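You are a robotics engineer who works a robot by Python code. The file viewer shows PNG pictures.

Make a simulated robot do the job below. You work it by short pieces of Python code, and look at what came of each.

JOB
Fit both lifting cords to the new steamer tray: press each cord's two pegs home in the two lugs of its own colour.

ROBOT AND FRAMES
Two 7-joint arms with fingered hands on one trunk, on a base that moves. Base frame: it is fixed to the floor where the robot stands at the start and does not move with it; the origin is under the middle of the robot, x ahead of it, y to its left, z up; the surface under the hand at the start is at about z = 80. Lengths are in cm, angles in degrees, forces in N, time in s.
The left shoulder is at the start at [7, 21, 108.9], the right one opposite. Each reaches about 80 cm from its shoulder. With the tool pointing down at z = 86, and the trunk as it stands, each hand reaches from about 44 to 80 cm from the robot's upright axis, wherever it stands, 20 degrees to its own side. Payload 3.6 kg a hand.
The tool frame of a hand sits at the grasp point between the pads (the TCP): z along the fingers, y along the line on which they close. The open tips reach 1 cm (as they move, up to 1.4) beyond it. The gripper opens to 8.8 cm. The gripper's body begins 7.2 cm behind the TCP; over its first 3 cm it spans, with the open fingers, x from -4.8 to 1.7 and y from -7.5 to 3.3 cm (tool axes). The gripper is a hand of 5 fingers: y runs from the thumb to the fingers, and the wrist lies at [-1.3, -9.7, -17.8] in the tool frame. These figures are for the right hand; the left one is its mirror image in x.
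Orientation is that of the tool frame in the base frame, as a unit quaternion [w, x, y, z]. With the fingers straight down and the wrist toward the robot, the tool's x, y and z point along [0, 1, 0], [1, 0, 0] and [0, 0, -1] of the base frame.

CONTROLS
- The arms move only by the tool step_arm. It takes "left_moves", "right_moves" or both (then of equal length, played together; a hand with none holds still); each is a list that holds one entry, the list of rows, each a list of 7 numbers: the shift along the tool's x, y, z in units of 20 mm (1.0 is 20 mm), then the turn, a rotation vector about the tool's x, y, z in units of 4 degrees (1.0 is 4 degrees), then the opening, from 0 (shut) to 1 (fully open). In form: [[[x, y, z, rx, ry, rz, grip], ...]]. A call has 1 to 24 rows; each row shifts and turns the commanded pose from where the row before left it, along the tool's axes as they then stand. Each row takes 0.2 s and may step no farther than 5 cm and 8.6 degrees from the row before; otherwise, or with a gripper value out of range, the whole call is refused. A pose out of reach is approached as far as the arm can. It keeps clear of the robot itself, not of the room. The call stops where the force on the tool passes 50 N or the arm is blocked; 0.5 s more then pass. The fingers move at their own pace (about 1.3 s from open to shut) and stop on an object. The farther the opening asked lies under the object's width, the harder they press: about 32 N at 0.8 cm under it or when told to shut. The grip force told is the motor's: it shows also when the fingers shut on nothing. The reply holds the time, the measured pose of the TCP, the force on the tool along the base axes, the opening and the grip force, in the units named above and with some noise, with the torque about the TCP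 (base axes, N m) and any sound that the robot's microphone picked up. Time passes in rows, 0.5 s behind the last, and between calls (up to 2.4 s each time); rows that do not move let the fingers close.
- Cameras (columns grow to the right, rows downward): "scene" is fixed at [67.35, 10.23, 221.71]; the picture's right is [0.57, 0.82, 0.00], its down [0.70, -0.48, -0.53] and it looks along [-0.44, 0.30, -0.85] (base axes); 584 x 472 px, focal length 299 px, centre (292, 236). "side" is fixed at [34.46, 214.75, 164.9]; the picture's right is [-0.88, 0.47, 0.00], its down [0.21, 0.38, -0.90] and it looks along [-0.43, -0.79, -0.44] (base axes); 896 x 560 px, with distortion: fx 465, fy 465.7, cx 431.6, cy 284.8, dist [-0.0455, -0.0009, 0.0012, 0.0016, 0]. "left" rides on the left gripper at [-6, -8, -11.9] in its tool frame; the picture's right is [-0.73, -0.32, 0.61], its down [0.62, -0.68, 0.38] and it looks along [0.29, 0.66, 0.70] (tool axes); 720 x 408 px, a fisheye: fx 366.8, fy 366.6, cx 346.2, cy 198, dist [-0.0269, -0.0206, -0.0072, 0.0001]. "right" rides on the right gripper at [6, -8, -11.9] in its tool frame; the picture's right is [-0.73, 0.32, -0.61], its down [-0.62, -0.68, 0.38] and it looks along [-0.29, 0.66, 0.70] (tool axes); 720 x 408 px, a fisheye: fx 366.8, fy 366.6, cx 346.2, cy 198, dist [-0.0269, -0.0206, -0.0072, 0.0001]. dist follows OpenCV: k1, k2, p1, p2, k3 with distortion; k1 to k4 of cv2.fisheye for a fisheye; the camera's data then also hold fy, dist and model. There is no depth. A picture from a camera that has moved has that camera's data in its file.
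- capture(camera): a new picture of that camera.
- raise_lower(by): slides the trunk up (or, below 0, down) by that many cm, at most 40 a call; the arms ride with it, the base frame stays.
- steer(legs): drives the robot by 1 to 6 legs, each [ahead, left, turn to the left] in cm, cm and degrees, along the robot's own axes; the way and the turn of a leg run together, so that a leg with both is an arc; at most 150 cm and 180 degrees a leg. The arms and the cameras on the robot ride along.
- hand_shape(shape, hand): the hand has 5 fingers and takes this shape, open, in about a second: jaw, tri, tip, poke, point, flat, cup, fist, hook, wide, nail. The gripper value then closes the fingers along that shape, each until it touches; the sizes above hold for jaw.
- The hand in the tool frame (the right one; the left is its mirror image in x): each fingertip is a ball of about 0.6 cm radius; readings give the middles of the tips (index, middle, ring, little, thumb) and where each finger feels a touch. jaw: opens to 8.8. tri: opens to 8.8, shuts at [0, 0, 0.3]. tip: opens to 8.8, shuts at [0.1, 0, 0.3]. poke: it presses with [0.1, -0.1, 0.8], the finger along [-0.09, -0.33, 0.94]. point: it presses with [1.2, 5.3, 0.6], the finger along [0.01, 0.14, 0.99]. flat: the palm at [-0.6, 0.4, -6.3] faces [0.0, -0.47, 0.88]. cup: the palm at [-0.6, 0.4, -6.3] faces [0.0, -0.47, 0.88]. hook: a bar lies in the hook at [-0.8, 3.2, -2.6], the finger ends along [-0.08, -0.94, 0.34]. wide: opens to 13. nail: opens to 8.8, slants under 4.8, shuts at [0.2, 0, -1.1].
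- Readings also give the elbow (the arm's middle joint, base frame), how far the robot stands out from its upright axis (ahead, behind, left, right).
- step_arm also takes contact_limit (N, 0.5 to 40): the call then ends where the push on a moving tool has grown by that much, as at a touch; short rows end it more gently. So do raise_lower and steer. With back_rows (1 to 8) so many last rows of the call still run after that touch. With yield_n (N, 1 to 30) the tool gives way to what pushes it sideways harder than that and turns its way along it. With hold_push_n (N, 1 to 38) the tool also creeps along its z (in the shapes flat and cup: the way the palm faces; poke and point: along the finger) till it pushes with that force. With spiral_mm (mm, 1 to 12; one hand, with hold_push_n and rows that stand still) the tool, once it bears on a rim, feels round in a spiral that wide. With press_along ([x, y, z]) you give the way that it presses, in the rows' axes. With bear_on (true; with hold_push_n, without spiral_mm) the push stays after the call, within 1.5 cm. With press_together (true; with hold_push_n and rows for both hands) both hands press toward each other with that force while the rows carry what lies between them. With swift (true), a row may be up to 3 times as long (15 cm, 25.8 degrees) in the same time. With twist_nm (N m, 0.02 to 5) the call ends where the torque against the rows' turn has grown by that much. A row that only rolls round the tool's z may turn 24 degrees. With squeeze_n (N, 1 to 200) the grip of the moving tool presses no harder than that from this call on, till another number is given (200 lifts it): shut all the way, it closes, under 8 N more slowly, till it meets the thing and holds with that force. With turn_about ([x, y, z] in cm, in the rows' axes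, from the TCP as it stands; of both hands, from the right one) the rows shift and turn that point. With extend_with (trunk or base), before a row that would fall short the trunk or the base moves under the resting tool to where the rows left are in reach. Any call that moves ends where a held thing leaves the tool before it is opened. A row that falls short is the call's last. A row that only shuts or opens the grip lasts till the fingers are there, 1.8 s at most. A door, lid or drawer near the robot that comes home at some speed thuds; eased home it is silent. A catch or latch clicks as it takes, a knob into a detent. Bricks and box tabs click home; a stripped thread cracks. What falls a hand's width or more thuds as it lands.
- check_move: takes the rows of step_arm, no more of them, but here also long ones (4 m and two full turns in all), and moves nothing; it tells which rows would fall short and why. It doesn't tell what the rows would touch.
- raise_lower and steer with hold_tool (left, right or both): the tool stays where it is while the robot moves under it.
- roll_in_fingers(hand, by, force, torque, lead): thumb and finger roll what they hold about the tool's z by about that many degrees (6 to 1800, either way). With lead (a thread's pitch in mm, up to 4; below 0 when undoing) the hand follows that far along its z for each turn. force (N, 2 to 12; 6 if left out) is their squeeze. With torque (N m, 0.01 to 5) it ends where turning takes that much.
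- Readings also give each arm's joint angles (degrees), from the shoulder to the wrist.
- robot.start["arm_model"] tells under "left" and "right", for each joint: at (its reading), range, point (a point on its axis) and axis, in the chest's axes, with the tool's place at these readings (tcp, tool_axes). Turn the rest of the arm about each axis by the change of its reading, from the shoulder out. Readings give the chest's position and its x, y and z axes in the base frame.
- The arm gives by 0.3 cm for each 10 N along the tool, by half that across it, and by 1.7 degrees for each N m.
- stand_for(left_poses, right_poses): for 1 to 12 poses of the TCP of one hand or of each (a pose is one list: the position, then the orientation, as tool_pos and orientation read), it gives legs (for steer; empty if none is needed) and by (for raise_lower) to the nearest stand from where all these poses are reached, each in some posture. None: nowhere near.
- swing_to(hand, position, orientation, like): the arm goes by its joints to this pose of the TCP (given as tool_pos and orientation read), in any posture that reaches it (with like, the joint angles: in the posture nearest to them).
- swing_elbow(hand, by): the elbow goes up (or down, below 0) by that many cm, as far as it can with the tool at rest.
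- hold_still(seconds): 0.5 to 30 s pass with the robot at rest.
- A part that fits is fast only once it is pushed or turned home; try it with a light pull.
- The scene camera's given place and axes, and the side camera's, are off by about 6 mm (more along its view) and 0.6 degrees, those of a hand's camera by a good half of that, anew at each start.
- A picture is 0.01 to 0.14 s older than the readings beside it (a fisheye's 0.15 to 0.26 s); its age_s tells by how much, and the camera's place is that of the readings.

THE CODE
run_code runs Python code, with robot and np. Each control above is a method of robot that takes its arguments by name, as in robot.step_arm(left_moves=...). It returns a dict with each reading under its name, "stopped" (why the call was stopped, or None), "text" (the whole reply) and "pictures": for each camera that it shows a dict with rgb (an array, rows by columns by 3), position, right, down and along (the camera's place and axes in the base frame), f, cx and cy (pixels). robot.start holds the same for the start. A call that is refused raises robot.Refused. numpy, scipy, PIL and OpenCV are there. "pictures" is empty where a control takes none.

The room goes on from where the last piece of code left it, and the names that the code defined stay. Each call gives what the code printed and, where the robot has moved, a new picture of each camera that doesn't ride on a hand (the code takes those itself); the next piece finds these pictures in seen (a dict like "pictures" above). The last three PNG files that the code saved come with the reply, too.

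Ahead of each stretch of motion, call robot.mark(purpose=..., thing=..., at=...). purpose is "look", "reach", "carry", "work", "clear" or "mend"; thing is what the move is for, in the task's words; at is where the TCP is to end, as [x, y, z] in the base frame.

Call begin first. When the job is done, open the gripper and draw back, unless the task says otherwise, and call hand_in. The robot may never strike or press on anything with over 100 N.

Request:
begin()

```text
The code runs in /workdir/runs/start0.
clock: 0.0
left_tool_pos: [35.19, 44.76, 103.38]
left_orientation: [0.001, 0.707, 0.707, -0.001]
left_ft_force: [-0.5, -0.6, -0.4]
left_ft_torque: [-0.02, -0.02, 0.0]
left_gripper_width: 8.75
left_finger_force: 0.1
left_shape: jaw
left_fingertips: [[-0.48, 4.87, 0.19], [0.87, 5.05, 0.33], [2.21, 4.96, 0.03], [3.65, 4.82, -1.58], [0.02, -4.98, 0.08]]
left_joint angles: [48.2, 126.3, -41.5, 124.2, 110.4, -50.2, 9.5]
left_elbow: [-4.01, 46.81, 121.62]
right_tool_pos: [46.79, 7.91, 107.23]
right_orientation: [-0.001, 0.707, 0.707, -0.001]
right_ft_force: [-0.4, -0.1, 0.6]
right_ft_torque: [0.02, -0.03, -0.02]
right_gripper_width: 8.77
right_finger_force: 0.1
right_shape: jaw
right_fingertips: [[0.47, 4.9, 0.23], [-0.87, 4.94, 0.34], [-2.32, 5.0, 0.02], [-3.62, 4.82, -1.6], [0.0, -5.02, 0.1]]
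right_joint angles: [127.1, 7.8, -99.2, 98.0, 88.8, -80.8, 90.4]
right_elbow: [31.87, -22.3, 126.9]
trunk travel left (down, up): [-62.5, 31.5]
robot x, y, heading: [-0.45, -0.07, -0.0]
stands out: [53.1, 26.7, 54.2, 27.8]
chest position: [0.19, 0.14, 108.99]
chest axes: [[1.0, 0.0, -0.0017], [0.0, 1.0, -0.0017], [0.0017, 0.0017, 1.0]]
at 0 s; pictures: scene, side
```

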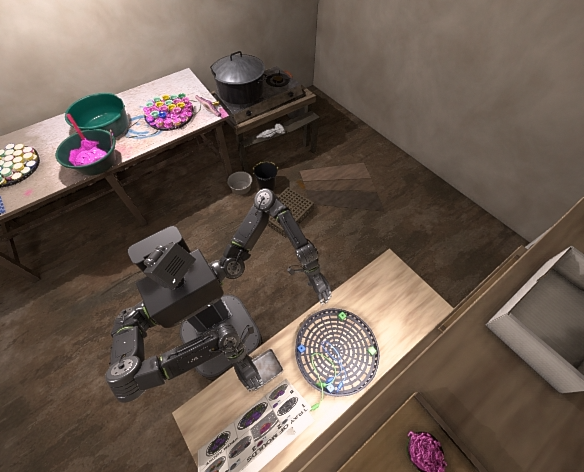

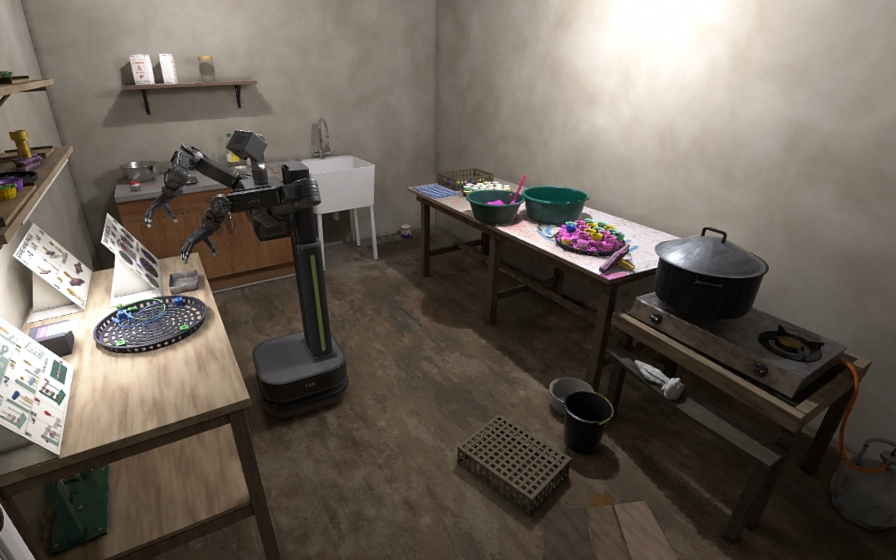

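```python
from PIL import Image
import cv2, os
print(os.getcwd())
print(robot.start.keys())
P={}
for c in ['scene','side','left','right']:
    r=robot.capture(camera=c)
    P[c]=r['pictures'][c]
    print(c,{k:v for k,v in P[c].items() if k!='rgb'})
    Image.fromarray(P[c]['rgb']).save(f'{c}0.png')
def crop(img,box,s,name):
    im=Image.fromarray(img).crop(box); im=im.resize((im.width*s,im.height*s),Image.BICUBIC); im.save(name)
crop(P['scene']['rgb'],(270,290,400,430),7,'a.png')
Image.fromarray(P['left']['rgb']).resize((1440,816),Image.BICUBIC).save('b.png')
Image.fromarray(P['right']['rgb']).resize((1440,816),Image.BICUBIC).save('c.png')
```

```text
/workdir/runs/start0
dict_keys(['stopped', 'text', 'clock', 'left_tool_pos', 'left_orientation', 'left_ft_force', 'left_ft_torque', 'left_gripper_width', 'left_finger_force', 'left_shape', 'left_fingertips', 'left_joint angles', 'left_elbow', 'right_tool_pos', 'right_orientation', 'right_ft_force', 'right_ft_torque', 'right_gripper_width', 'right_finger_force', 'right_shape', 'right_fingertips', 'right_joint angles', 'right_elbow', 'trunk travel left (down, up)', 'robot x, y, heading', 'stands out', 'chest position', 'chest axes', 'pictures', 'arm_model'])
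scene {'position': array([ 67.35,  10.23, 221.71]), 'right': array([0.5681, 0.823 , 0.    ]), 'down': array([ 0.6979, -0.4818, -0.5299]), 'along': array([-0.4361,  0.301 , -0.8481]), 'f': 299.4, 'cx': 292.0, 'cy': 236.0, 'age_s': 0.09}
side {'position': array([ 34.46, 214.75, 164.9 ]), 'right': array([-0.8804,  0.4742,  0.    ]), 'down': array([ 0.2067,  0.3838, -0.9   ]), 'along': array([-0.4267, -0.7924, -0.436 ]), 'f': 465.0, 'cx': 431.6, 'cy': 284.8, 'fy': 465.7, 'dist': array([-0.0455, -0.0009,  0.0012,  0.0016,  0.    ]), 'model': 'radial', 'age_s': 0.077}
left {'position': array([ 27.19,  38.74, 115.28]), 'right': array([-0.3234, -0.7258, -0.6072]), 'down': array([-0.6807,  0.6241, -0.3834]), 'along': array([ 0.6572,  0.2894, -0.6959]), 'f': 366.8, 'cx': 346.2, 'cy': 198.0, 'fy': 366.6, 'dist': array([-0.0269, -0.0206, -0.0072,  0.0001]), 'model': 'fisheye', 'age_s': 0.213}
right {'position': array([ 38.61,  13.88, 118.89]), 'right': array([ 0.3225, -0.7266,  0.6066]), 'down': array([-0.6816, -0.6229, -0.3838]), 'along': array([ 0.6568, -0.2896, -0.6961]), 'f': 366.8, 'cx': 346.2, 'cy': 198.0, 'fy': 366.6, 'dist': array([-0.0269, -0.0206, -0.0072,  0.0001]), 'model': 'fisheye', 'age_s': 0.182}
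at 0 s; pictures: a.png, b.png, c.png
```

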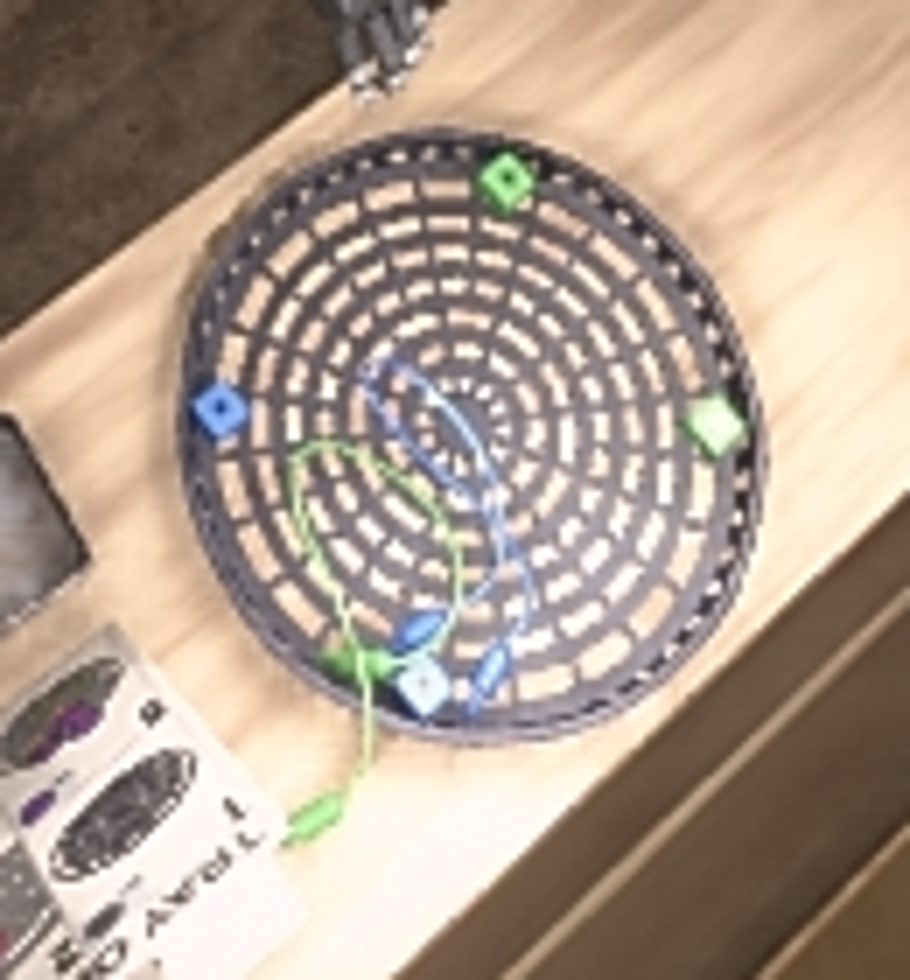

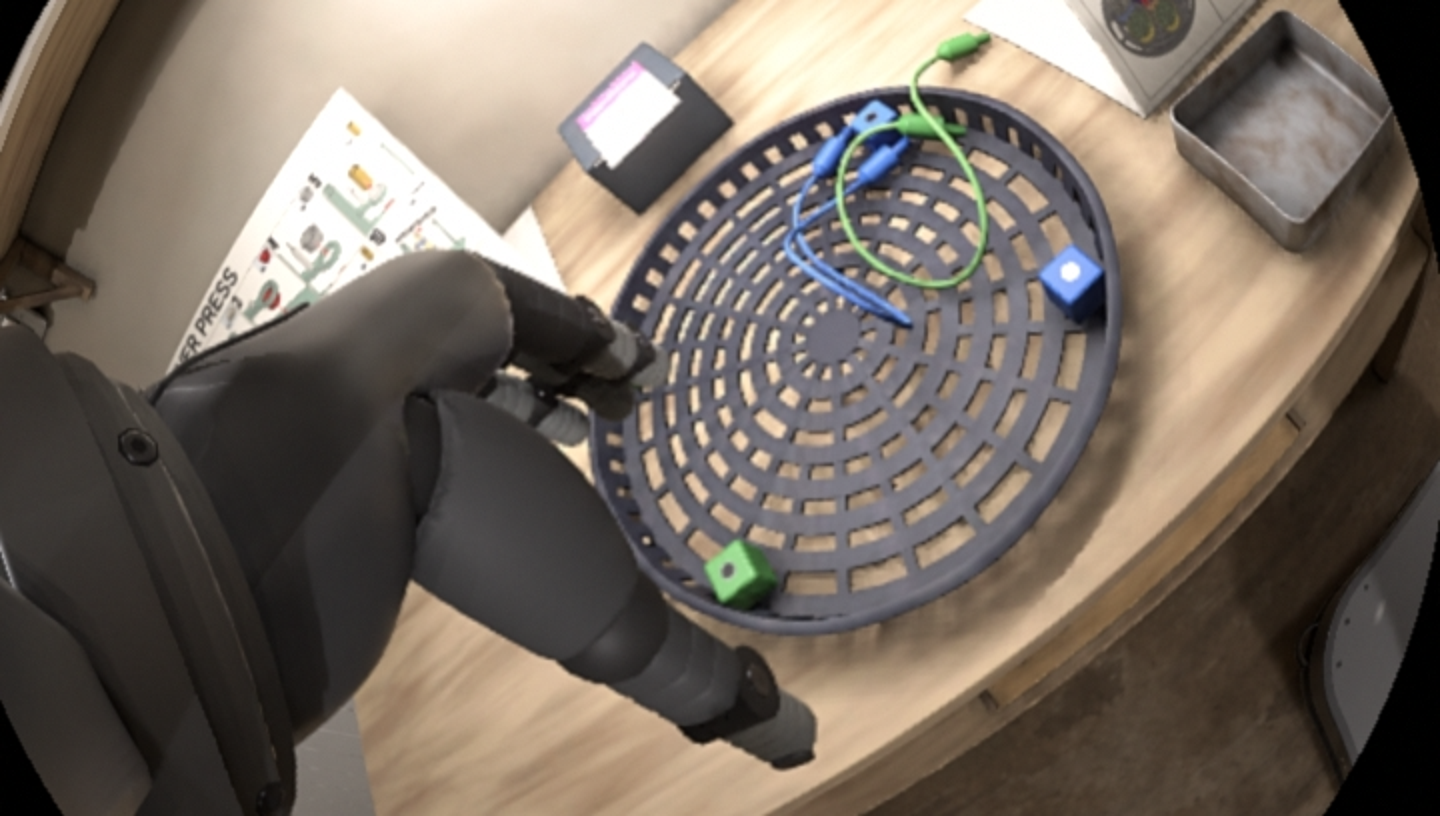

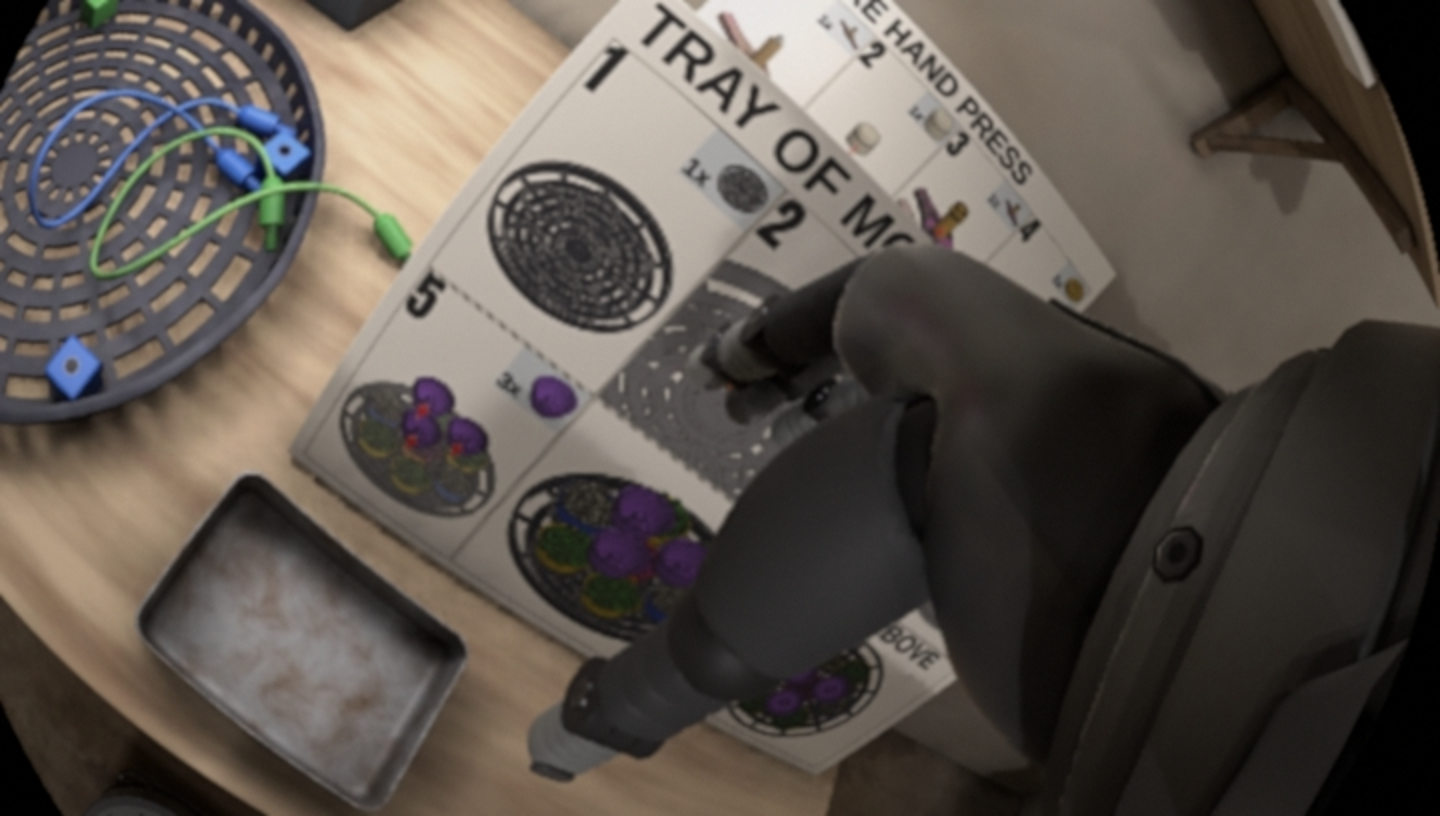

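```python
def avg(cam,n=8):
    ims=[];ps=[]
    for i in range(n):
        p=robot.capture(camera=cam)['pictures'][cam]; ims.append(p['rgb'].astype(float)); ps.append(p)
    q=dict(ps[-1]); q['rgb']=np.clip(np.mean(ims,0)+.5,0,255).astype(np.uint8)
    for k in ['position','right','down','along']: q[k]=np.mean([p[k] for p in ps],0)
    return q
for c in P: P[c]=avg(c,6)
def gcrop(img,box,s,name,grid=10,gamma=1.0):
    x0,y0,x1,y1=box
    a=(255*(img/255.)**gamma).astype(np.uint8)
    im=np.array(Image.fromarray(a).crop(box).resize(((x1-x0)*s,(y1-y0)*s),Image.BICUBIC))
    for x in range((x0//grid+1)*grid,x1,grid):
        X=int((x-x0+.5)*s); cv2.line(im,(X,0),(X,8),(255,0,0),1); cv2.putText(im,str(x),(X-12,20),0,0.4,(255,0,0),1)
    for y in range((y0//grid+1)*grid,y1,grid):
        Y=int((y-y0+.5)*s); cv2.line(im,(0,Y),(8,Y),(255,0,0),1); cv2.putText(im,str(y),(10,Y+4),0,0.4,(255,0,0),1)
    Image.fromarray(im).save(name); return im
gcrop(P['left']['rgb'],(380,0,570,175),6,'a.png')
gcrop(P['right']['rgb'],(0,0,220,210),5,'b.png')
gcrop(P['side']['rgb'],(80,270,220,365),9,'c.png')
print(robot.start['arm_model'])
```

```text
{'left': {'at': [48.16, 126.33, -41.46, 124.15, 110.43, -50.19, 9.53], 'range': [[-66.0, 170.0], [-23.0, 147.0], [-147.0, 147.0], [2.0, 144.0], [-164.0, 164.0], [-81.0, 81.0], [-172.0, 172.0]], 'point': [[6.82, 14.05, 0.05], [6.82, 20.84, 0.06], [2.75, 28.25, 3.7], [-4.13, 46.68, 12.8], [5.5, 48.07, 13.6], [25.11, 45.54, 12.55], [28.44, 45.55, 8.17]], 'axis': [[0.0, -1.0, -0.0017], [0.6658, -0.0013, 0.7461], [0.4421, -0.8049, -0.3958], [0.0096, 0.4455, -0.8952], [-0.9904, 0.1275, 0.0529], [-0.1324, -0.9859, -0.102], [-0.6041, -0.0014, 0.7969]], 'slides': [False, False, False, False, False, False, False], 'tcp': [34.85, 44.32, -5.21], 'tool_axes': [[0.0005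, 1.0, 0.0021], [1.0, -0.0005, 0.0029], [0.0029, 0.0021, -1.0]]}, 'right': {'at': [127.14, 7.77, -99.23, 98.01, 88.79, -80.8, 90.43], 'range': [[-66.0, 170.0], [-23.0, 147.0], [-147.0, 147.0], [2.0, 144.0], [-164.0, 164.0], [-81.0, 81.0], [-172.0, 172.0]], 'point': [[6.82, -14.42, 0.0], [6.82, -21.21, -0.01], [14.08, -22.47, 5.51], [31.61, -22.55, 18.24], [34.82, -13.34, 18.76], [36.63, 6.21, 16.22], [39.95, 6.23, 11.83]], 'axis': [[0.0, -1.0, -0.0017], [0.6051, 0.0014, -0.7961], [0.7888, -0.1363, 0.5993], [-0.58, 0.1575, 0.7992], [0.0914, 0.9875, -0.1282], [0.7971, 0.0046, 0.6039], [0.6039, 0.0025, -0.7971]], 'slides': [False, False, False, False, False, False, False], 'tcp': [46.36, 7.53, -1.53], 'tool_axes': [[0.0008, 1.0, 0.0037], [1.0, -0.0008, 0.0026], [0.0026, 0.0037, -1.0]]}}
at 0 s; pictures: a.png, b.png, c.png
```

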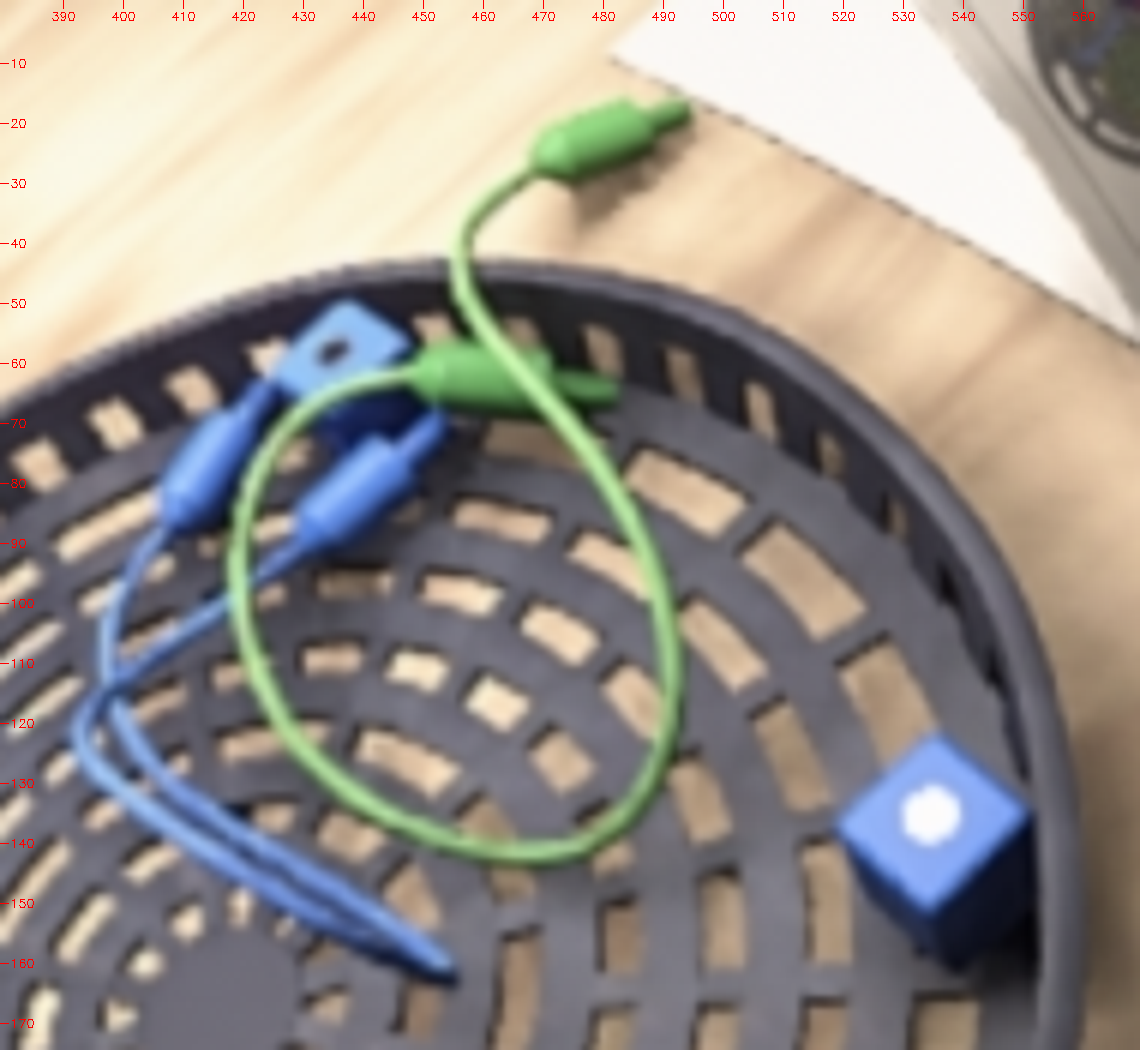

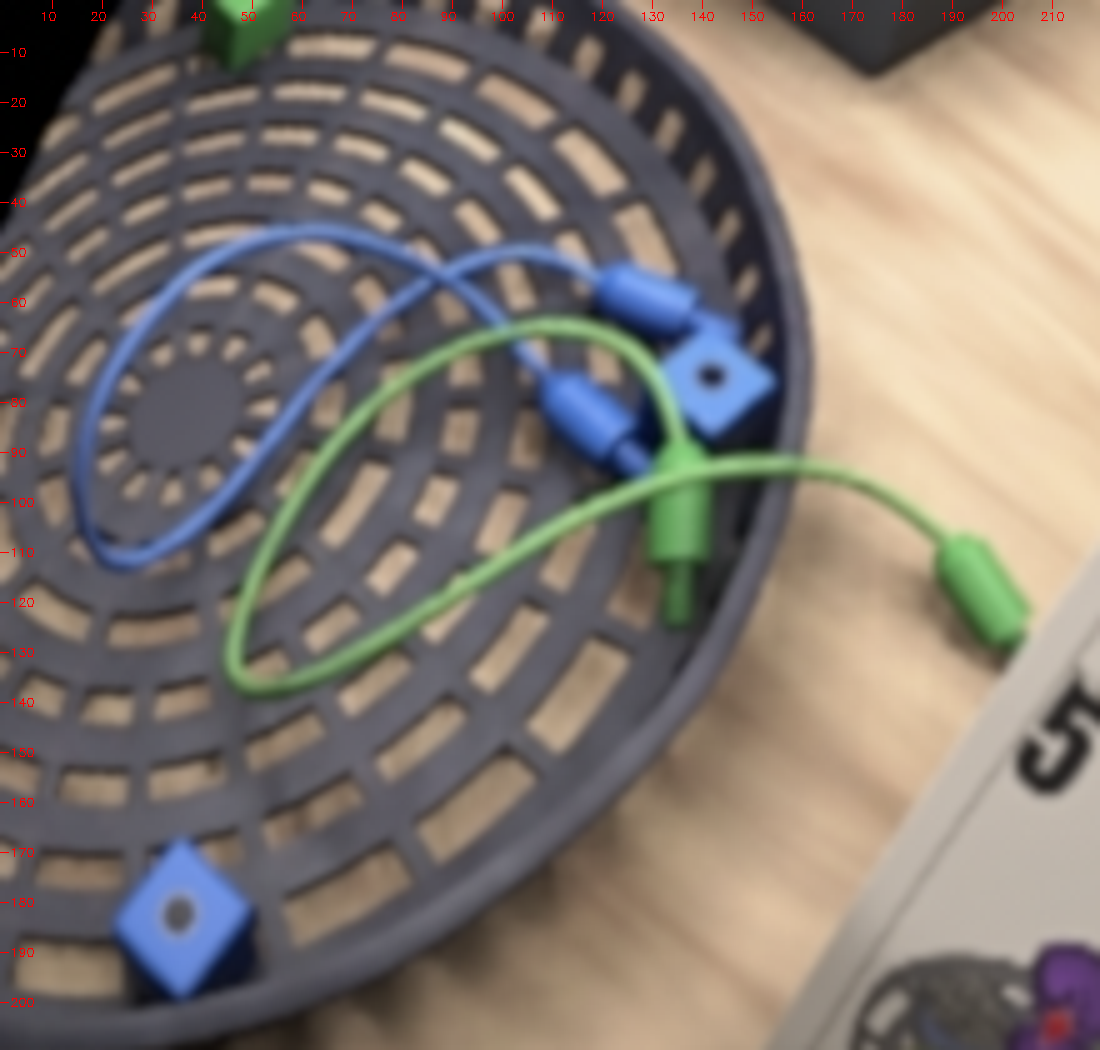

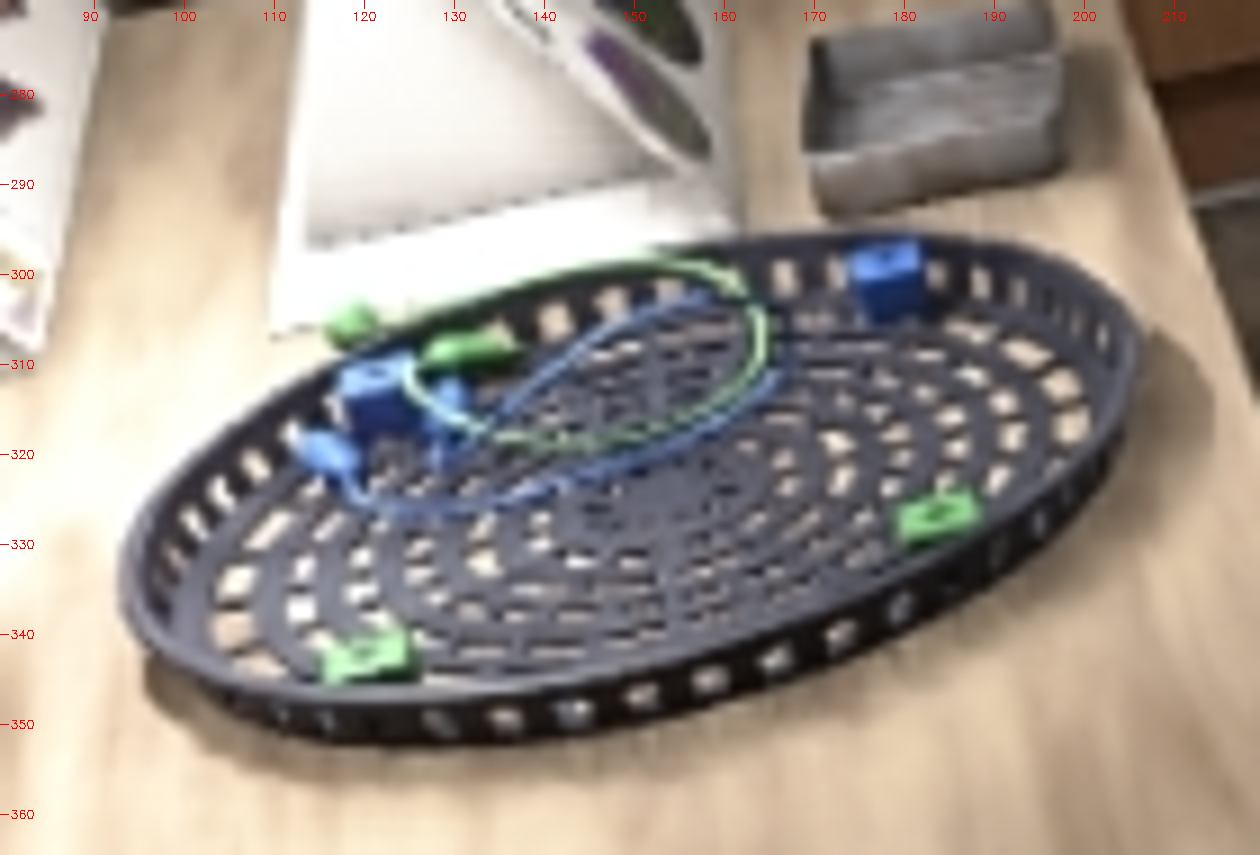

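```python
from scipy.spatial.transform import Rotation as Rot
from scipy.optimize import least_squares
np.set_printoptions(precision=2,suppress=True,linewidth=150)
def CR(p): return np.stack([p['right'],p['down'],p['along']],1)
def Kmat(p): return np.array([[p['f'],0,p['cx']],[0,p.get('fy',p['f']),p['cy']],[0,0,1.]])
def ray(p,uv):
    uv=np.array(uv,float).reshape(1,1,2)
    if p.get('model')=='fisheye': n=cv2.fisheye.undistortPoints(uv,Kmat(p),np.array(p['dist'],float)).ravel()
    elif 'dist' in p: n=cv2.undistortPoints(uv,Kmat(p),np.array(p['dist'],float)).ravel()
    else: n=(uv.ravel()-[p['cx'],p['cy']])/p['f']
    d=CR(p)@np.array([n[0],n[1],1]); return d/np.linalg.norm(d)
def proj(p,X):
    X=np.atleast_2d(X).astype(float); c=(X-p['position'])@CR(p)
    if p.get('model')=='fisheye':
        r=np.hypot(c[:,0],c[:,1]); th=np.arctan2(r,c[:,2]); k=p['dist']
        td=th*(1+k[0]*th**2+k[1]*th**4+k[2]*th**6+k[3]*th**8); s=td/np.maximum(r,1e-9)
        o=np.stack([p['f']*c[:,0]*s+p['cx'],p['fy']*c[:,1]*s+p['cy']],1)
    else:
        o=cv2.projectPoints(c,np.zeros(3),np.zeros(3),Kmat(p),np.array(p.get('dist',np.zeros(5)),float))[0].reshape(-1,2)
    return o if len(o)>1 else o[0]
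def onz(p,uv,z):
    d=ray(p,uv); return p['position']+d*(z-p['position'][2])/d[2]
def tri(obs):
    A=np.zeros((3,3));b=np.zeros(3)
    for p,uv in obs:
        d=ray(p,uv);M=np.eye(3)-np.outer(d,d);A+=M;b+=M@p['position']
    X=np.linalg.solve(A,b)
    X=least_squares(lambda X:np.concatenate([proj(p,X)-uv for p,uv in obs]),X).x
    return X,[np.round(proj(p,X)-uv,1) for p,uv in obs]
L,R,S,D=P['left'],P['right'],P['scene'],P['side']
def sc(x,y): return (270+x/7-.5,290+y/7-.5)
def la(x,y): return (380+x/6-.5,y/6-.5)
def rb(x,y): return (x/5-.5,y/5-.5)
def sd(x,y): return (80+x/9-.5,270+y/9-.5)
F={
'Bnear':[(L,la(931,814)),(R,rb(179,914)),(S,sc(220,407)),(D,sd(885,254))],
'Bfar':[(L,la(334,350)),(R,rb(712,376)),(S,sc(423,683)),(D,sd(377,370))],
'Gnear':[(L,(363.6,285.2)),(S,sc(507,178)),(D,sd(937,512))],
'Gfar':[(S,sc(716,424)),(D,sd(365,653))],
'g_out_back':[(L,la(535,166)),(R,rb(945,542)),(S,sc(343,797))],
'g_out_tip':[(L,la(690,111)),(S,sc(283,843))],
'g_in_back':[(L,la(412,373)),(R,rb(678,438)),(S,sc(393,664))],
'g_in_tip':[(L,la(618,392)),(R,rb(677,628)),(S,sc(325,660))],
'b1_back':[(L,la(297,541)),(R,rb(547,384)),(S,sc(445,613))],
'b1_tip':[(L,la(441,417)),(R,rb(650,475))],
'b2_back':[(L,la(168,524)),(R,rb(597,282)),(S,sc(505,648))],
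'b2_tip':[(L,la(272,382)),(R,rb(738,328)),(S,sc(470,715))],
}
for k,o in F.items():
    print(k,*tri(o)); 
    if len(o)>2 and o[1][0] is R: print('   LR',*tri(o[:2]))
```

```text
Bnear [46.76 30.16 82.98] [array([4.2, 0.8]), array([ 0.3, -3.4]), array([1.7, 0.2]), array([-0.7,  1.3])]
   LR [46.89 30.2  82.74] [array([3.6, 1.4]), array([ 1.1, -3.5])]
Bfar [66.09 31.08 83.07] [array([3.7, 0.5]), array([ 0.2, -2.9]), array([ 1.6, -0.6]), array([-0.5,  0.7])]
   LR [66.4  31.18 82.76] [array([3. , 1.4]), array([ 0.8, -3. ])]
Gnear [45.6  54.45 83.53] [array([0.5, 0.3]), array([ 1.5, -0.4]), array([-0.9, -0.7])]
Gfar [64.97 54.78 82.88] [array([0.2, 0.2]), array([ 0.2, -0.1])]
g_out_back [68.3  23.61 81.52] [array([3.8, 1. ]), array([ 0.6, -3. ]), array([1.7, 0.1])]
   LR [68.49 23.64 81.34] [array([3.3, 1.5]), array([ 0.9, -3.1])]
g_out_tip [68.09 19.43 80.48] [array([ 0.6, -0.3]), array([ 1.7, -0.2])]
g_in_back [64.31 30.34 82.6 ] [array([3.1, 0.9]), array([ 0.6, -2.5]), array([ 1.8, -0.5])]
   LR [64.4  30.39 82.52] [array([2.7, 1.2]), array([ 0.7, -2.7])]
g_in_tip [61.59 27.05 80.58] [array([3.4, 1.2]), array([ 0.9, -3. ]), array([ 0.9, -0.4])]
   LR [61.61 27.07 80.56] [array([3.3, 1.4]), array([ 0.8, -3.1])]
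b1_back [63.78 34.86 81.36] [array([3.8, 1.3]), array([ 0.8, -3.3]), array([ 1.6, -0.7])]
   LR [63.84 34.91 81.3 ] [array([3.4, 1.6]), array([ 0.9, -3.5])]
b1_tip [63.74 30.52 81.5 ] [array([2.9, 1.3]), array([ 0.7, -2.9])]
b2_back [67.3  36.72 81.27] [array([3.5, 1.2]), array([ 0.8, -3.1]), array([ 1.6, -0.9])]
   LR [67.36 36.79 81.22] [array([3.1, 1.5]), array([ 0.8, -3.3])]
b2_tip [69.02 32.47 81.36] [array([2. , 0.4]), array([ 0.3, -1.5]), array([ 1.5, -0.4])]
   LR [69.14 32.53 81.25] [array([1.6, 0.8]), array([ 0.4, -1.6])]
at 0 s; pictures: none, as the robot has not moved
```

```python
gcrop(S['rgb'],(165,230,470,472),4,'a.png',20)
gcrop(D['rgb'],(0,120,330,420),4,'b.png',20)
gcrop(L['rgb'],(200,0,720,408),2,'c.png',20,0.7)
```

```text
at 0 s; pictures: a.png, b.png, c.png
```

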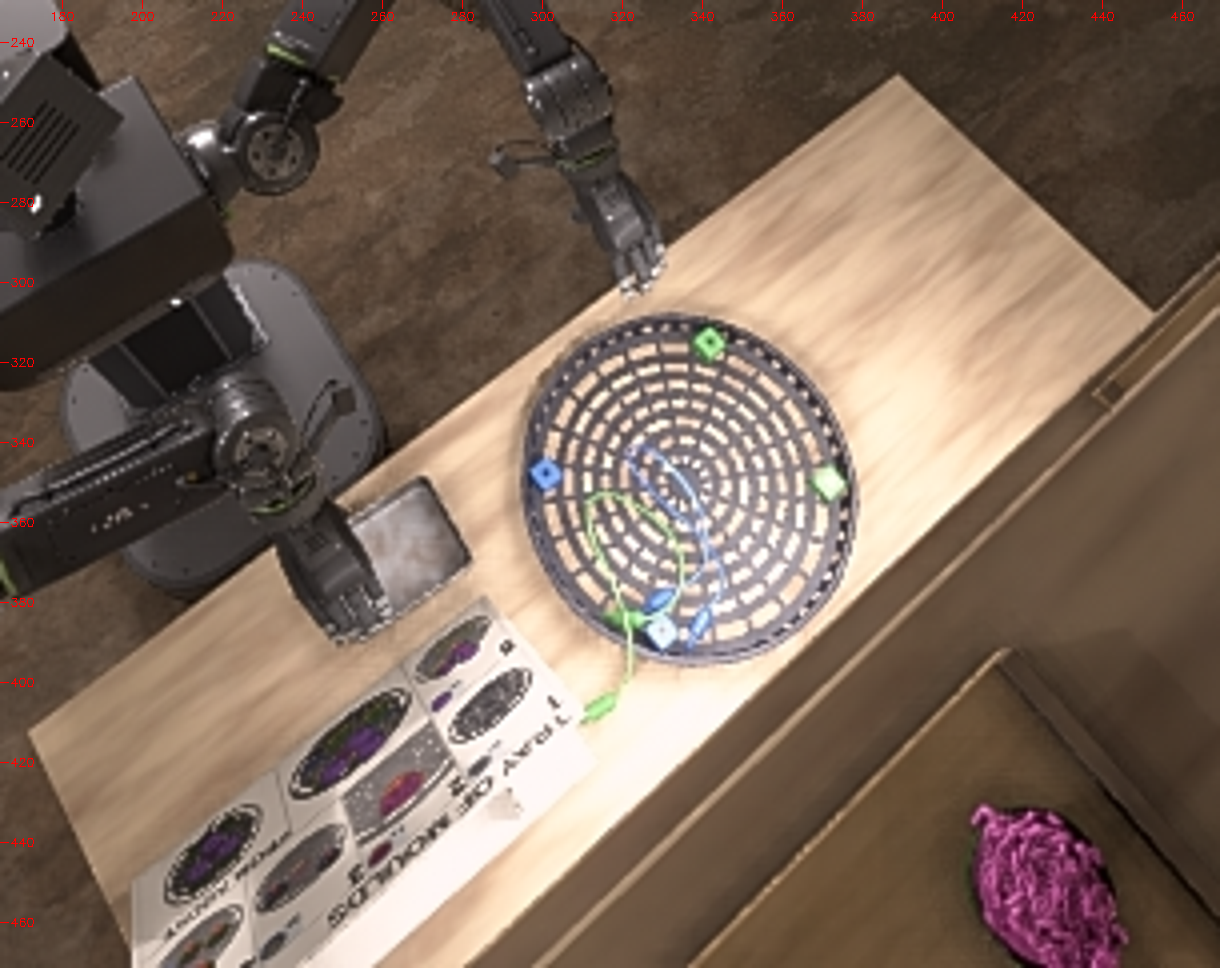

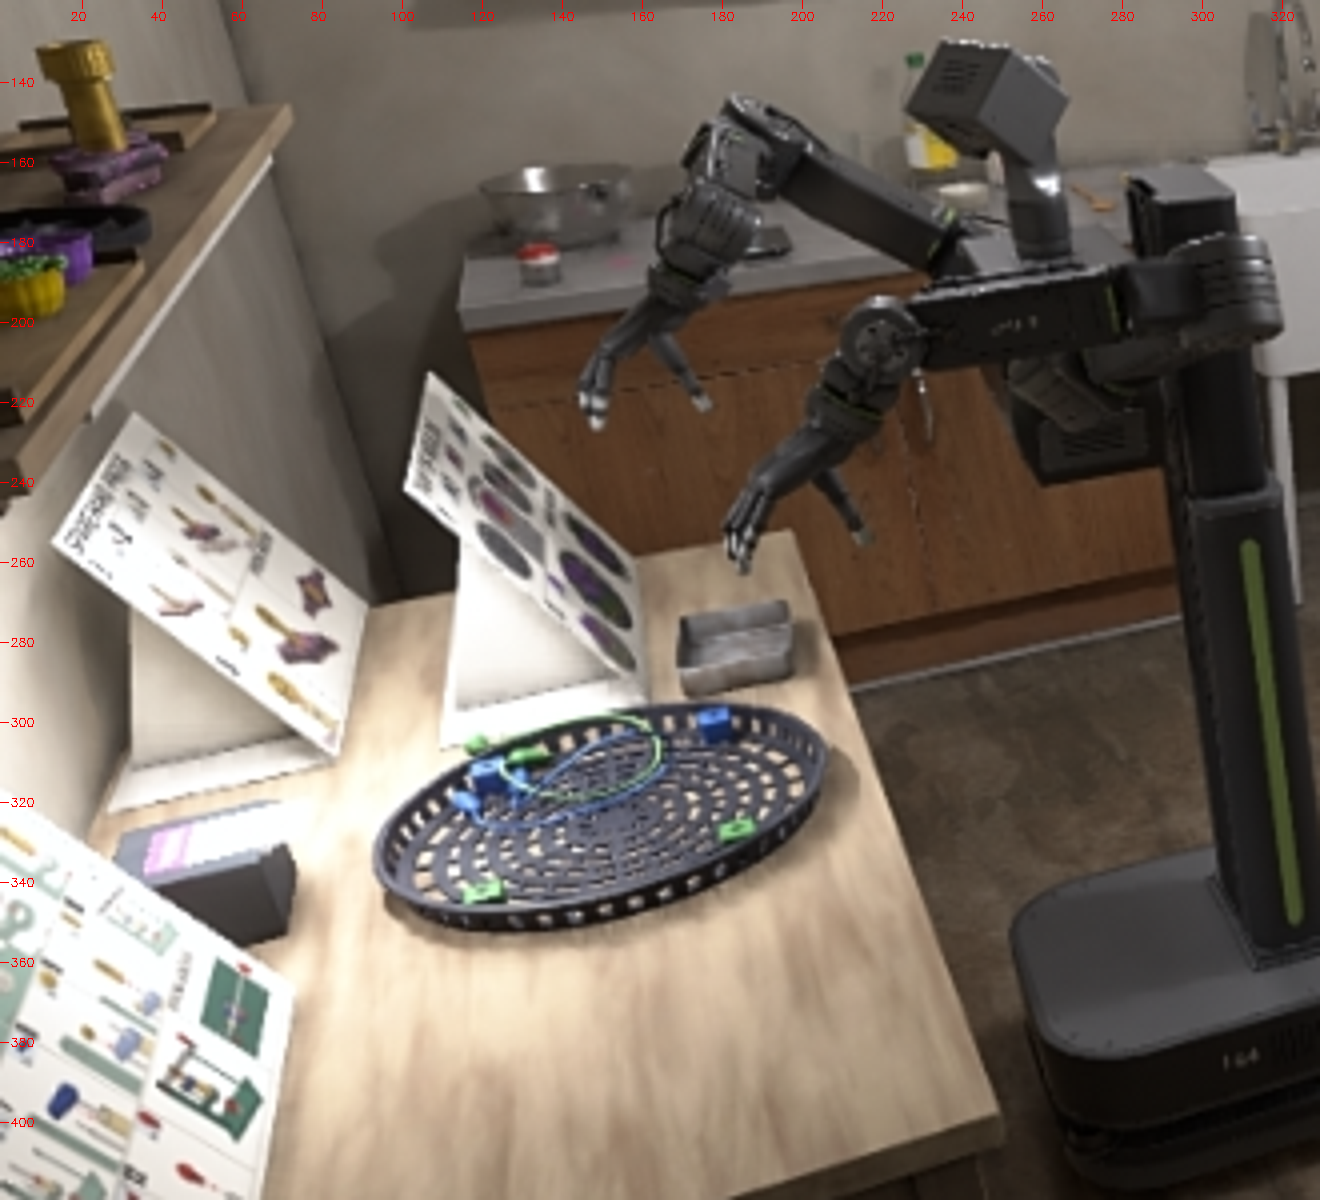

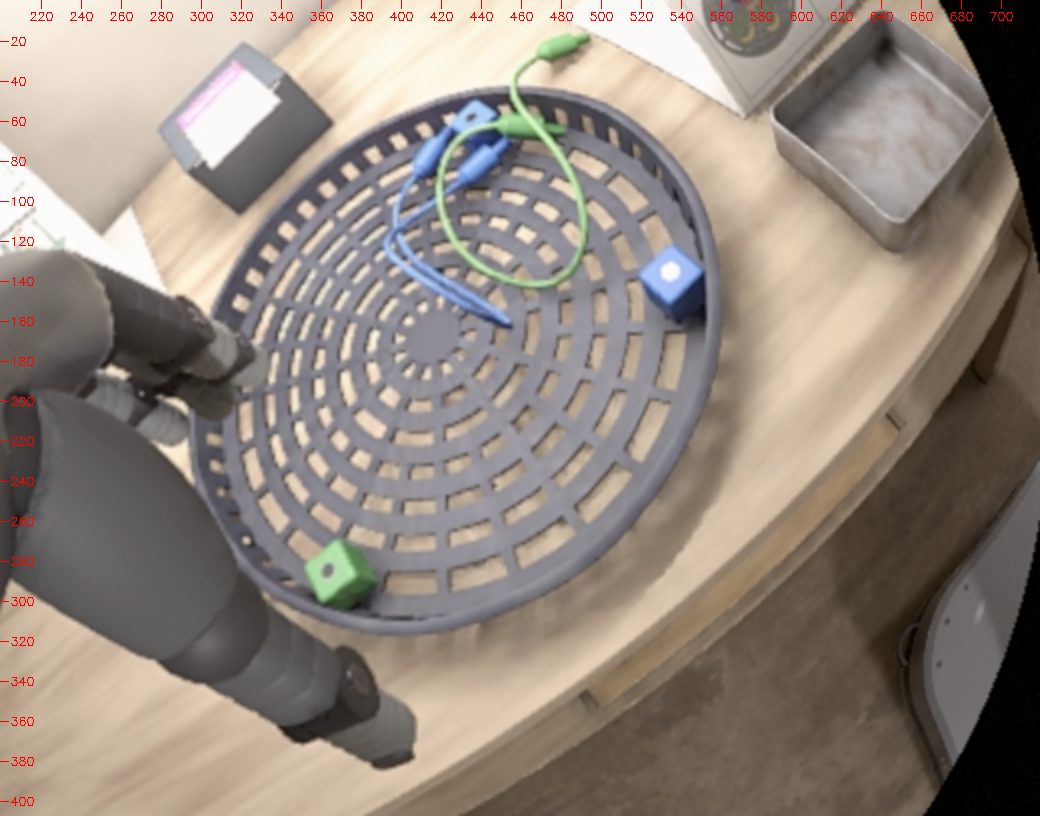

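```python
def s4(x,y): return (165+x/4-.5,230+y/4-.5)
def d4(x,y): return (x/4-.5,120+y/4-.5)
def l2(x,y): return (200+x/2-.5,y/2-.5)
print('poster top-left',tri([(D,d4(404,487)),(S,s4(597,762))]))
print('poster bottom',tri([(D,d4(650,704)),(S,s4(484,597)),(L,l2(747,116)),(R,(145,228))]))
print('poster base back',tri([(D,d4(441,747)),(L,la(611,58))]))
print('box', onz(L,l2(240,213),80),onz(L,l2(332,122),80), tri([(L,l2(281,97)),(D,d4(285,802))]))
print('tin',tri([(L,l2(775,117)),(S,s4(470,562))]),tri([(L,l2(903,222)),(S,s4(426,479))]))
print('table',onz(S,s4(898,75),80),onz(S,s4(30,735),80),onz(D,d4(997,1110),80))
# shelf edge: intersect planes
def plane(p,a,b):
    n=np.cross(ray(p,a),ray(p,b)); n/=np.linalg.norm(n); return n,n@p['position']
n1,d1=plane(S,s4(465,966),s4(1110,345)); n2,d2=plane(D,d4(0,462),d4(290,105))
for y in (0,40,70): print('shelf',np.linalg.solve([n1,n2,[0,1,0]],[d1,d2,y]))
print('poster3',onz(D,d4(295,990),80),onz(D,d4(265,1200),80))
print('poster2',onz(D,d4(340,757),80))
print('rim',[onz(S,sc(*u),83) for u in [(180,420),(440,128),(767,470),(500,745),(372,708)]])
AM=robot.start['arm_model']
def fk(hand,q,full=False):
    m=AM[hand]; Rm=np.eye(3); t=np.zeros(3); pts=[]
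    for i in range(7):
        p=np.array(m['point'][i]); a=np.array(m['axis'][i]); a=a/np.linalg.norm(a)
        pts.append(Rm@p+t)
        Ri=Rot.from_rotvec(a*np.radians(q[i]-m['at'][i])).as_matrix()
        t=Rm@(p-Ri@p)+t; Rm=Rm@Ri
    pos=Rm@np.array(m['tcp'])+t; Rt=Rm@np.array(m['tool_axes']).T
    return (pos,Rt,np.array(pts)) if full else (pos,Rt)
CH=np.array([0.19,0.14,108.99])
def ik(hand,pos,Rt,q0,ch=None,w=0.002):
    ch=CH if ch is None else ch
    rg=np.array(AM[hand]['range'])
    def f(q):
        p,Rq=fk(hand,q); return np.r_[p+ch-pos,Rot.from_matrix(Rq.T@Rt).as_rotvec()*30,w*(q-q0)]
    s=least_squares(f,np.clip(q0,rg[:,0]+2.1,rg[:,1]-2.1),bounds=(rg[:,0]+2,rg[:,1]-2))
    return s.x,np.linalg.norm(s.fun[:6])
def Rh(yaw,tilt):
    # yaw: direction of tool y from base +x; tilt about tool y (left hand: + = index side down)
    R0=np.array([[0,1,0],[1,0,0],[0,0,-1.]]).T
    return Rot.from_euler('z',yaw,degrees=True).as_matrix()@R0@Rot.from_euler('y',tilt,degrees=True).as_matrix()
print(Rh(0,35))
q0=np.array(AM['left']['at'])
qp,e=ik('left',np.array([68.2,22.2,80.8]),Rh(0,-35),q0);print('pick',qp,e,fk('left',qp,True)[2][[3,5]]+CH)
for nm,X in dict(Gn=(45.6,54.5,84.2),Gf=(65,54.8,84.2),Bn=(46.8,30.2,84.2),Bf=(66.1,31.1,84.2)).items():
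    for yaw in (30,0,-30,-60,-90,-120):
        q,e=ik('left',np.array(X),Rh(yaw,55),qp); print(nm,yaw,q.round(),round(e,2),(fk('left',q,True)[2][[3,5]]+CH).round().tolist())
```

```text
poster top-left (array([ 69.49,  16.2 , 105.88]), [array([-4.4,  1.2]), array([-3.2, -2.8])])
poster bottom (array([52.76, 17.68, 80.16]), [array([-0.2,  0.4]), array([ 1.5, -0.2]), array([4.9, 0.9]), array([ 0.9, -3.7])])
poster base back (array([71.16, 19.51, 80.96]), [array([0., 0.]), array([-0., -0.])])
box [81.94 50.44 80.  ] [82.68 38.86 80.  ] (array([79.52, 40.34, 87.22]), [array([-0.4, -0.8]), array([1. , 1.4])])
tin (array([49.8 , 18.47, 83.01]), [array([ 0.8, -0.2]), array([2.5, 0.2])]) (array([39.68, 18.63, 82.96]), [array([ 0.3, -0. ]), array([1.1, 0.3])])
table [30.94 99.5  80.  ] [ 36.78 -28.08  80.  ] [31.06 99.68 80.  ]
shelf [ 73.62   0.   136.22]
shelf [ 71.41  40.   136.88]
shelf [ 69.75  70.   137.38]
poster3 [78.85 58.82 80.  ] [77.25 86.52 80.  ]
poster2 [80.57 14.8  80.  ]
rim [array([45.47, 27.05, 83.  ]), array([40.01, 52.39, 83.  ]), array([68.7 , 55.46, 83.  ]), array([70.97, 32.07, 83.  ]), array([65.19, 27.09, 83.  ])]
[[ 0.    1.    0.  ]
 [ 0.82  0.    0.57]
 [ 0.57  0.   -0.82]]
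pick [ 60.8   39.24 -61.85  59.08  92.08 -41.7   14.94] 0.0020236636715921926 [[29.86 38.42 97.93]
 [58.51 33.43 94.65]]
Gn 30 [ 111.   62. -145.   94.   39.  -79.   60.] 3.37 [[23.0, 47.0, 112.0], [45.0, 40.0, 95.0]]
Gn 0 [ 48.  86. -73. 114.  10. -69.  37.] 0.0 [[11.0, 51.0, 107.0], [36.0, 41.0, 95.0]]
Gn -30 [ 60.  99. -90. 113.  -4. -30.  35.] 0.0 [[5.0, 52.0, 110.0], [30.0, 47.0, 95.0]]
Gn -60 [ 37. 102. -73.  99.  35.  17. -15.] 0.0 [[5.0, 52.0, 113.0], [29.0, 56.0, 95.0]]
Gn -90 [ 43.  92. -73.  73.  -4.  57.   6.] 0.0 [[9.0, 52.0, 109.0], [32.0, 64.0, 95.0]]
Gn -120 [  21.   83.  -35.   65.  150.  -79. -170.] 5.75 [[11.0, 51.0, 105.0], [36.0, 64.0, 97.0]]
Gf 30 [  78.   22. -106.   11.   42.  -62.   26.] 0.41 [[36.0, 30.0, 102.0], [63.0, 38.0, 96.0]]
Gf 0 [ 69.  52. -81.  63.  17. -56.  20.] 0.0 [[27.0, 43.0, 102.0], [55.0, 41.0, 95.0]]
Gf -30 [ 57.  64. -67.  71.  30. -27. -10.] 0.0 [[21.0, 47.0, 101.0], [50.0, 48.0, 95.0]]
Gf -60 [  42.   57.  -30.   54.  105.  -38. -118.] 0.0 [[21.0, 46.0, 97.0], [48.0, 56.0, 95.0]]
Gf -90 [  77.   48. -124.   11.   17.   73.   11.] 2.83 [[29.0, 42.0, 102.0], [49.0, 62.0, 96.0]]
Gf -120 [  73.   57.  -83.   30.  151.  -79. -170.] 10.88 [[26.0, 45.0, 104.0], [50.0, 61.0, 98.0]]
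Bn 30 [ 112.   26. -145.   98.   72.  -79.   79.] 10.06 [[34.0, 33.0, 117.0], [49.0, 18.0, 98.0]]
Bn 0 [ 115.   37. -145.  117.   44.  -79.   71.] 6.61 [[31.0, 38.0, 118.0], [41.0, 19.0, 98.0]]
Bn -30 [  4.  47. -22. 135.  -8. -79.  -6.] 0.01 [[11.0, 43.0, 87.0], [31.0, 23.0, 95.0]]
Bn -60 [ 41.  86. -72. 134.  -3. -37.  18.] 0.0 [[11.0, 51.0, 106.0], [30.0, 32.0, 95.0]]
Bn -90 [  54.   91.  -82.  120.  143.  -10. -139.] 0.02 [[9.0, 52.0, 108.0], [33.0, 40.0, 95.0]]
Bn -120 [   3.   50.    7.  100.  109.  -79. -135.] 0.0 [[11.0, 45.0, 90.0], [40.0, 46.0, 95.0]]
Bf 30 [  78.   -5. -145.    4.   79.  -79.   34.] 0.41 [[36.0, 17.0, 101.0], [65.0, 14.0, 95.0]]
Bf 0 [  90.   28. -117.   74.   34.  -79.   47.] 0.0 [[35.0, 33.0, 108.0], [56.0, 17.0, 95.0]]
Bf -30 [ 63.  47. -77.  91.  10. -61.  14.] 0.0 [[28.0, 42.0, 99.0], [51.0, 24.0, 95.0]]
Bf -60 [ 57.  58. -69.  92.  33. -27. -22.] 0.0 [[23.0, 45.0, 100.0], [49.0, 33.0, 95.0]]
Bf -90 [  43.   50.  -37.   74.  103.  -44. -118.] 0.0 [[23.0, 43.0, 95.0], [52.0, 41.0, 95.0]]
Bf -120 [  72.   39.  -77.   29.  147.  -79. -165.] 0.03 [[32.0, 38.0, 102.0], [59.0, 46.0, 95.0]]
at 0 s; pictures: none, as the robot has not moved
```

```python
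robot.mark(purpose="reach",thing="green cord's outer peg",at=[68.2,22.2,80.8])
r=robot.hand_shape(shape='tip',hand='left')
print(r['text'])
L1=avg('left',4); D1=avg('side',4)
gcrop(L1['rgb'],(0,0,720,408),2,'a.png',20,0.6)
gcrop(D1['rgb'],(165,180,245,275),10,'b.png',10,0.7)
```

```text
clock: 0.9
left_tool_pos: [35.14, 44.54, 103.36]
left_orientation: [0.0, 0.707, 0.707, -0.002]
left_ft_force: [0.5, -0.2, 0.9]
left_ft_torque: [0.01, 0.0, 0.0]
left_gripper_width: 8.73
left_finger_force: 0.1
left_shape: tip
left_fingertips: [[-0.05, 4.96, 0.17], [0.83, -0.28, -3.47], [2.11, -0.69, -4.16], [3.11, -0.65, -4.68], [0.02, -4.98, 0.08]]
left_joint angles: [48.1, 126.3, -41.4, 124.2, 110.5, -50.3, 9.6]
left_elbow: [-4.01, 46.81, 121.62]
right_tool_pos: [46.78, 7.86, 107.27]
right_orientation: [-0.001, 0.707, 0.707, -0.001]
right_ft_force: [-0.6, -0.1, -0.1]
right_ft_torque: [0.02, 0.02, 0.01]
right_gripper_width: 8.77
right_finger_force: 0.1
right_shape: jaw
right_fingertips: [[0.47, 4.9, 0.23], [-0.87, 4.94, 0.34], [-2.32, 5.0, 0.02], [-3.62, 4.82, -1.6], [0.0, -5.02, 0.1]]
right_joint angles: [127.2, 7.8, -99.2, 98.0, 88.9, -80.9, 90.3]
right_elbow: [31.67, -22.44, 127.05]
trunk travel left (down, up): [-62.5, 31.5]
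robot x, y, heading: [-0.45, -0.07, -0.0]
stands out: [53.1, 26.7, 54.2, 27.8]
chest position: [0.19, 0.14, 108.99]
chest axes: [[1.0, 0.0, -0.0016], [0.0, 1.0, -0.0017], [0.0016, 0.0017, 1.0]]
at 1 s; pictures: scene, side, a.png, b.png
```

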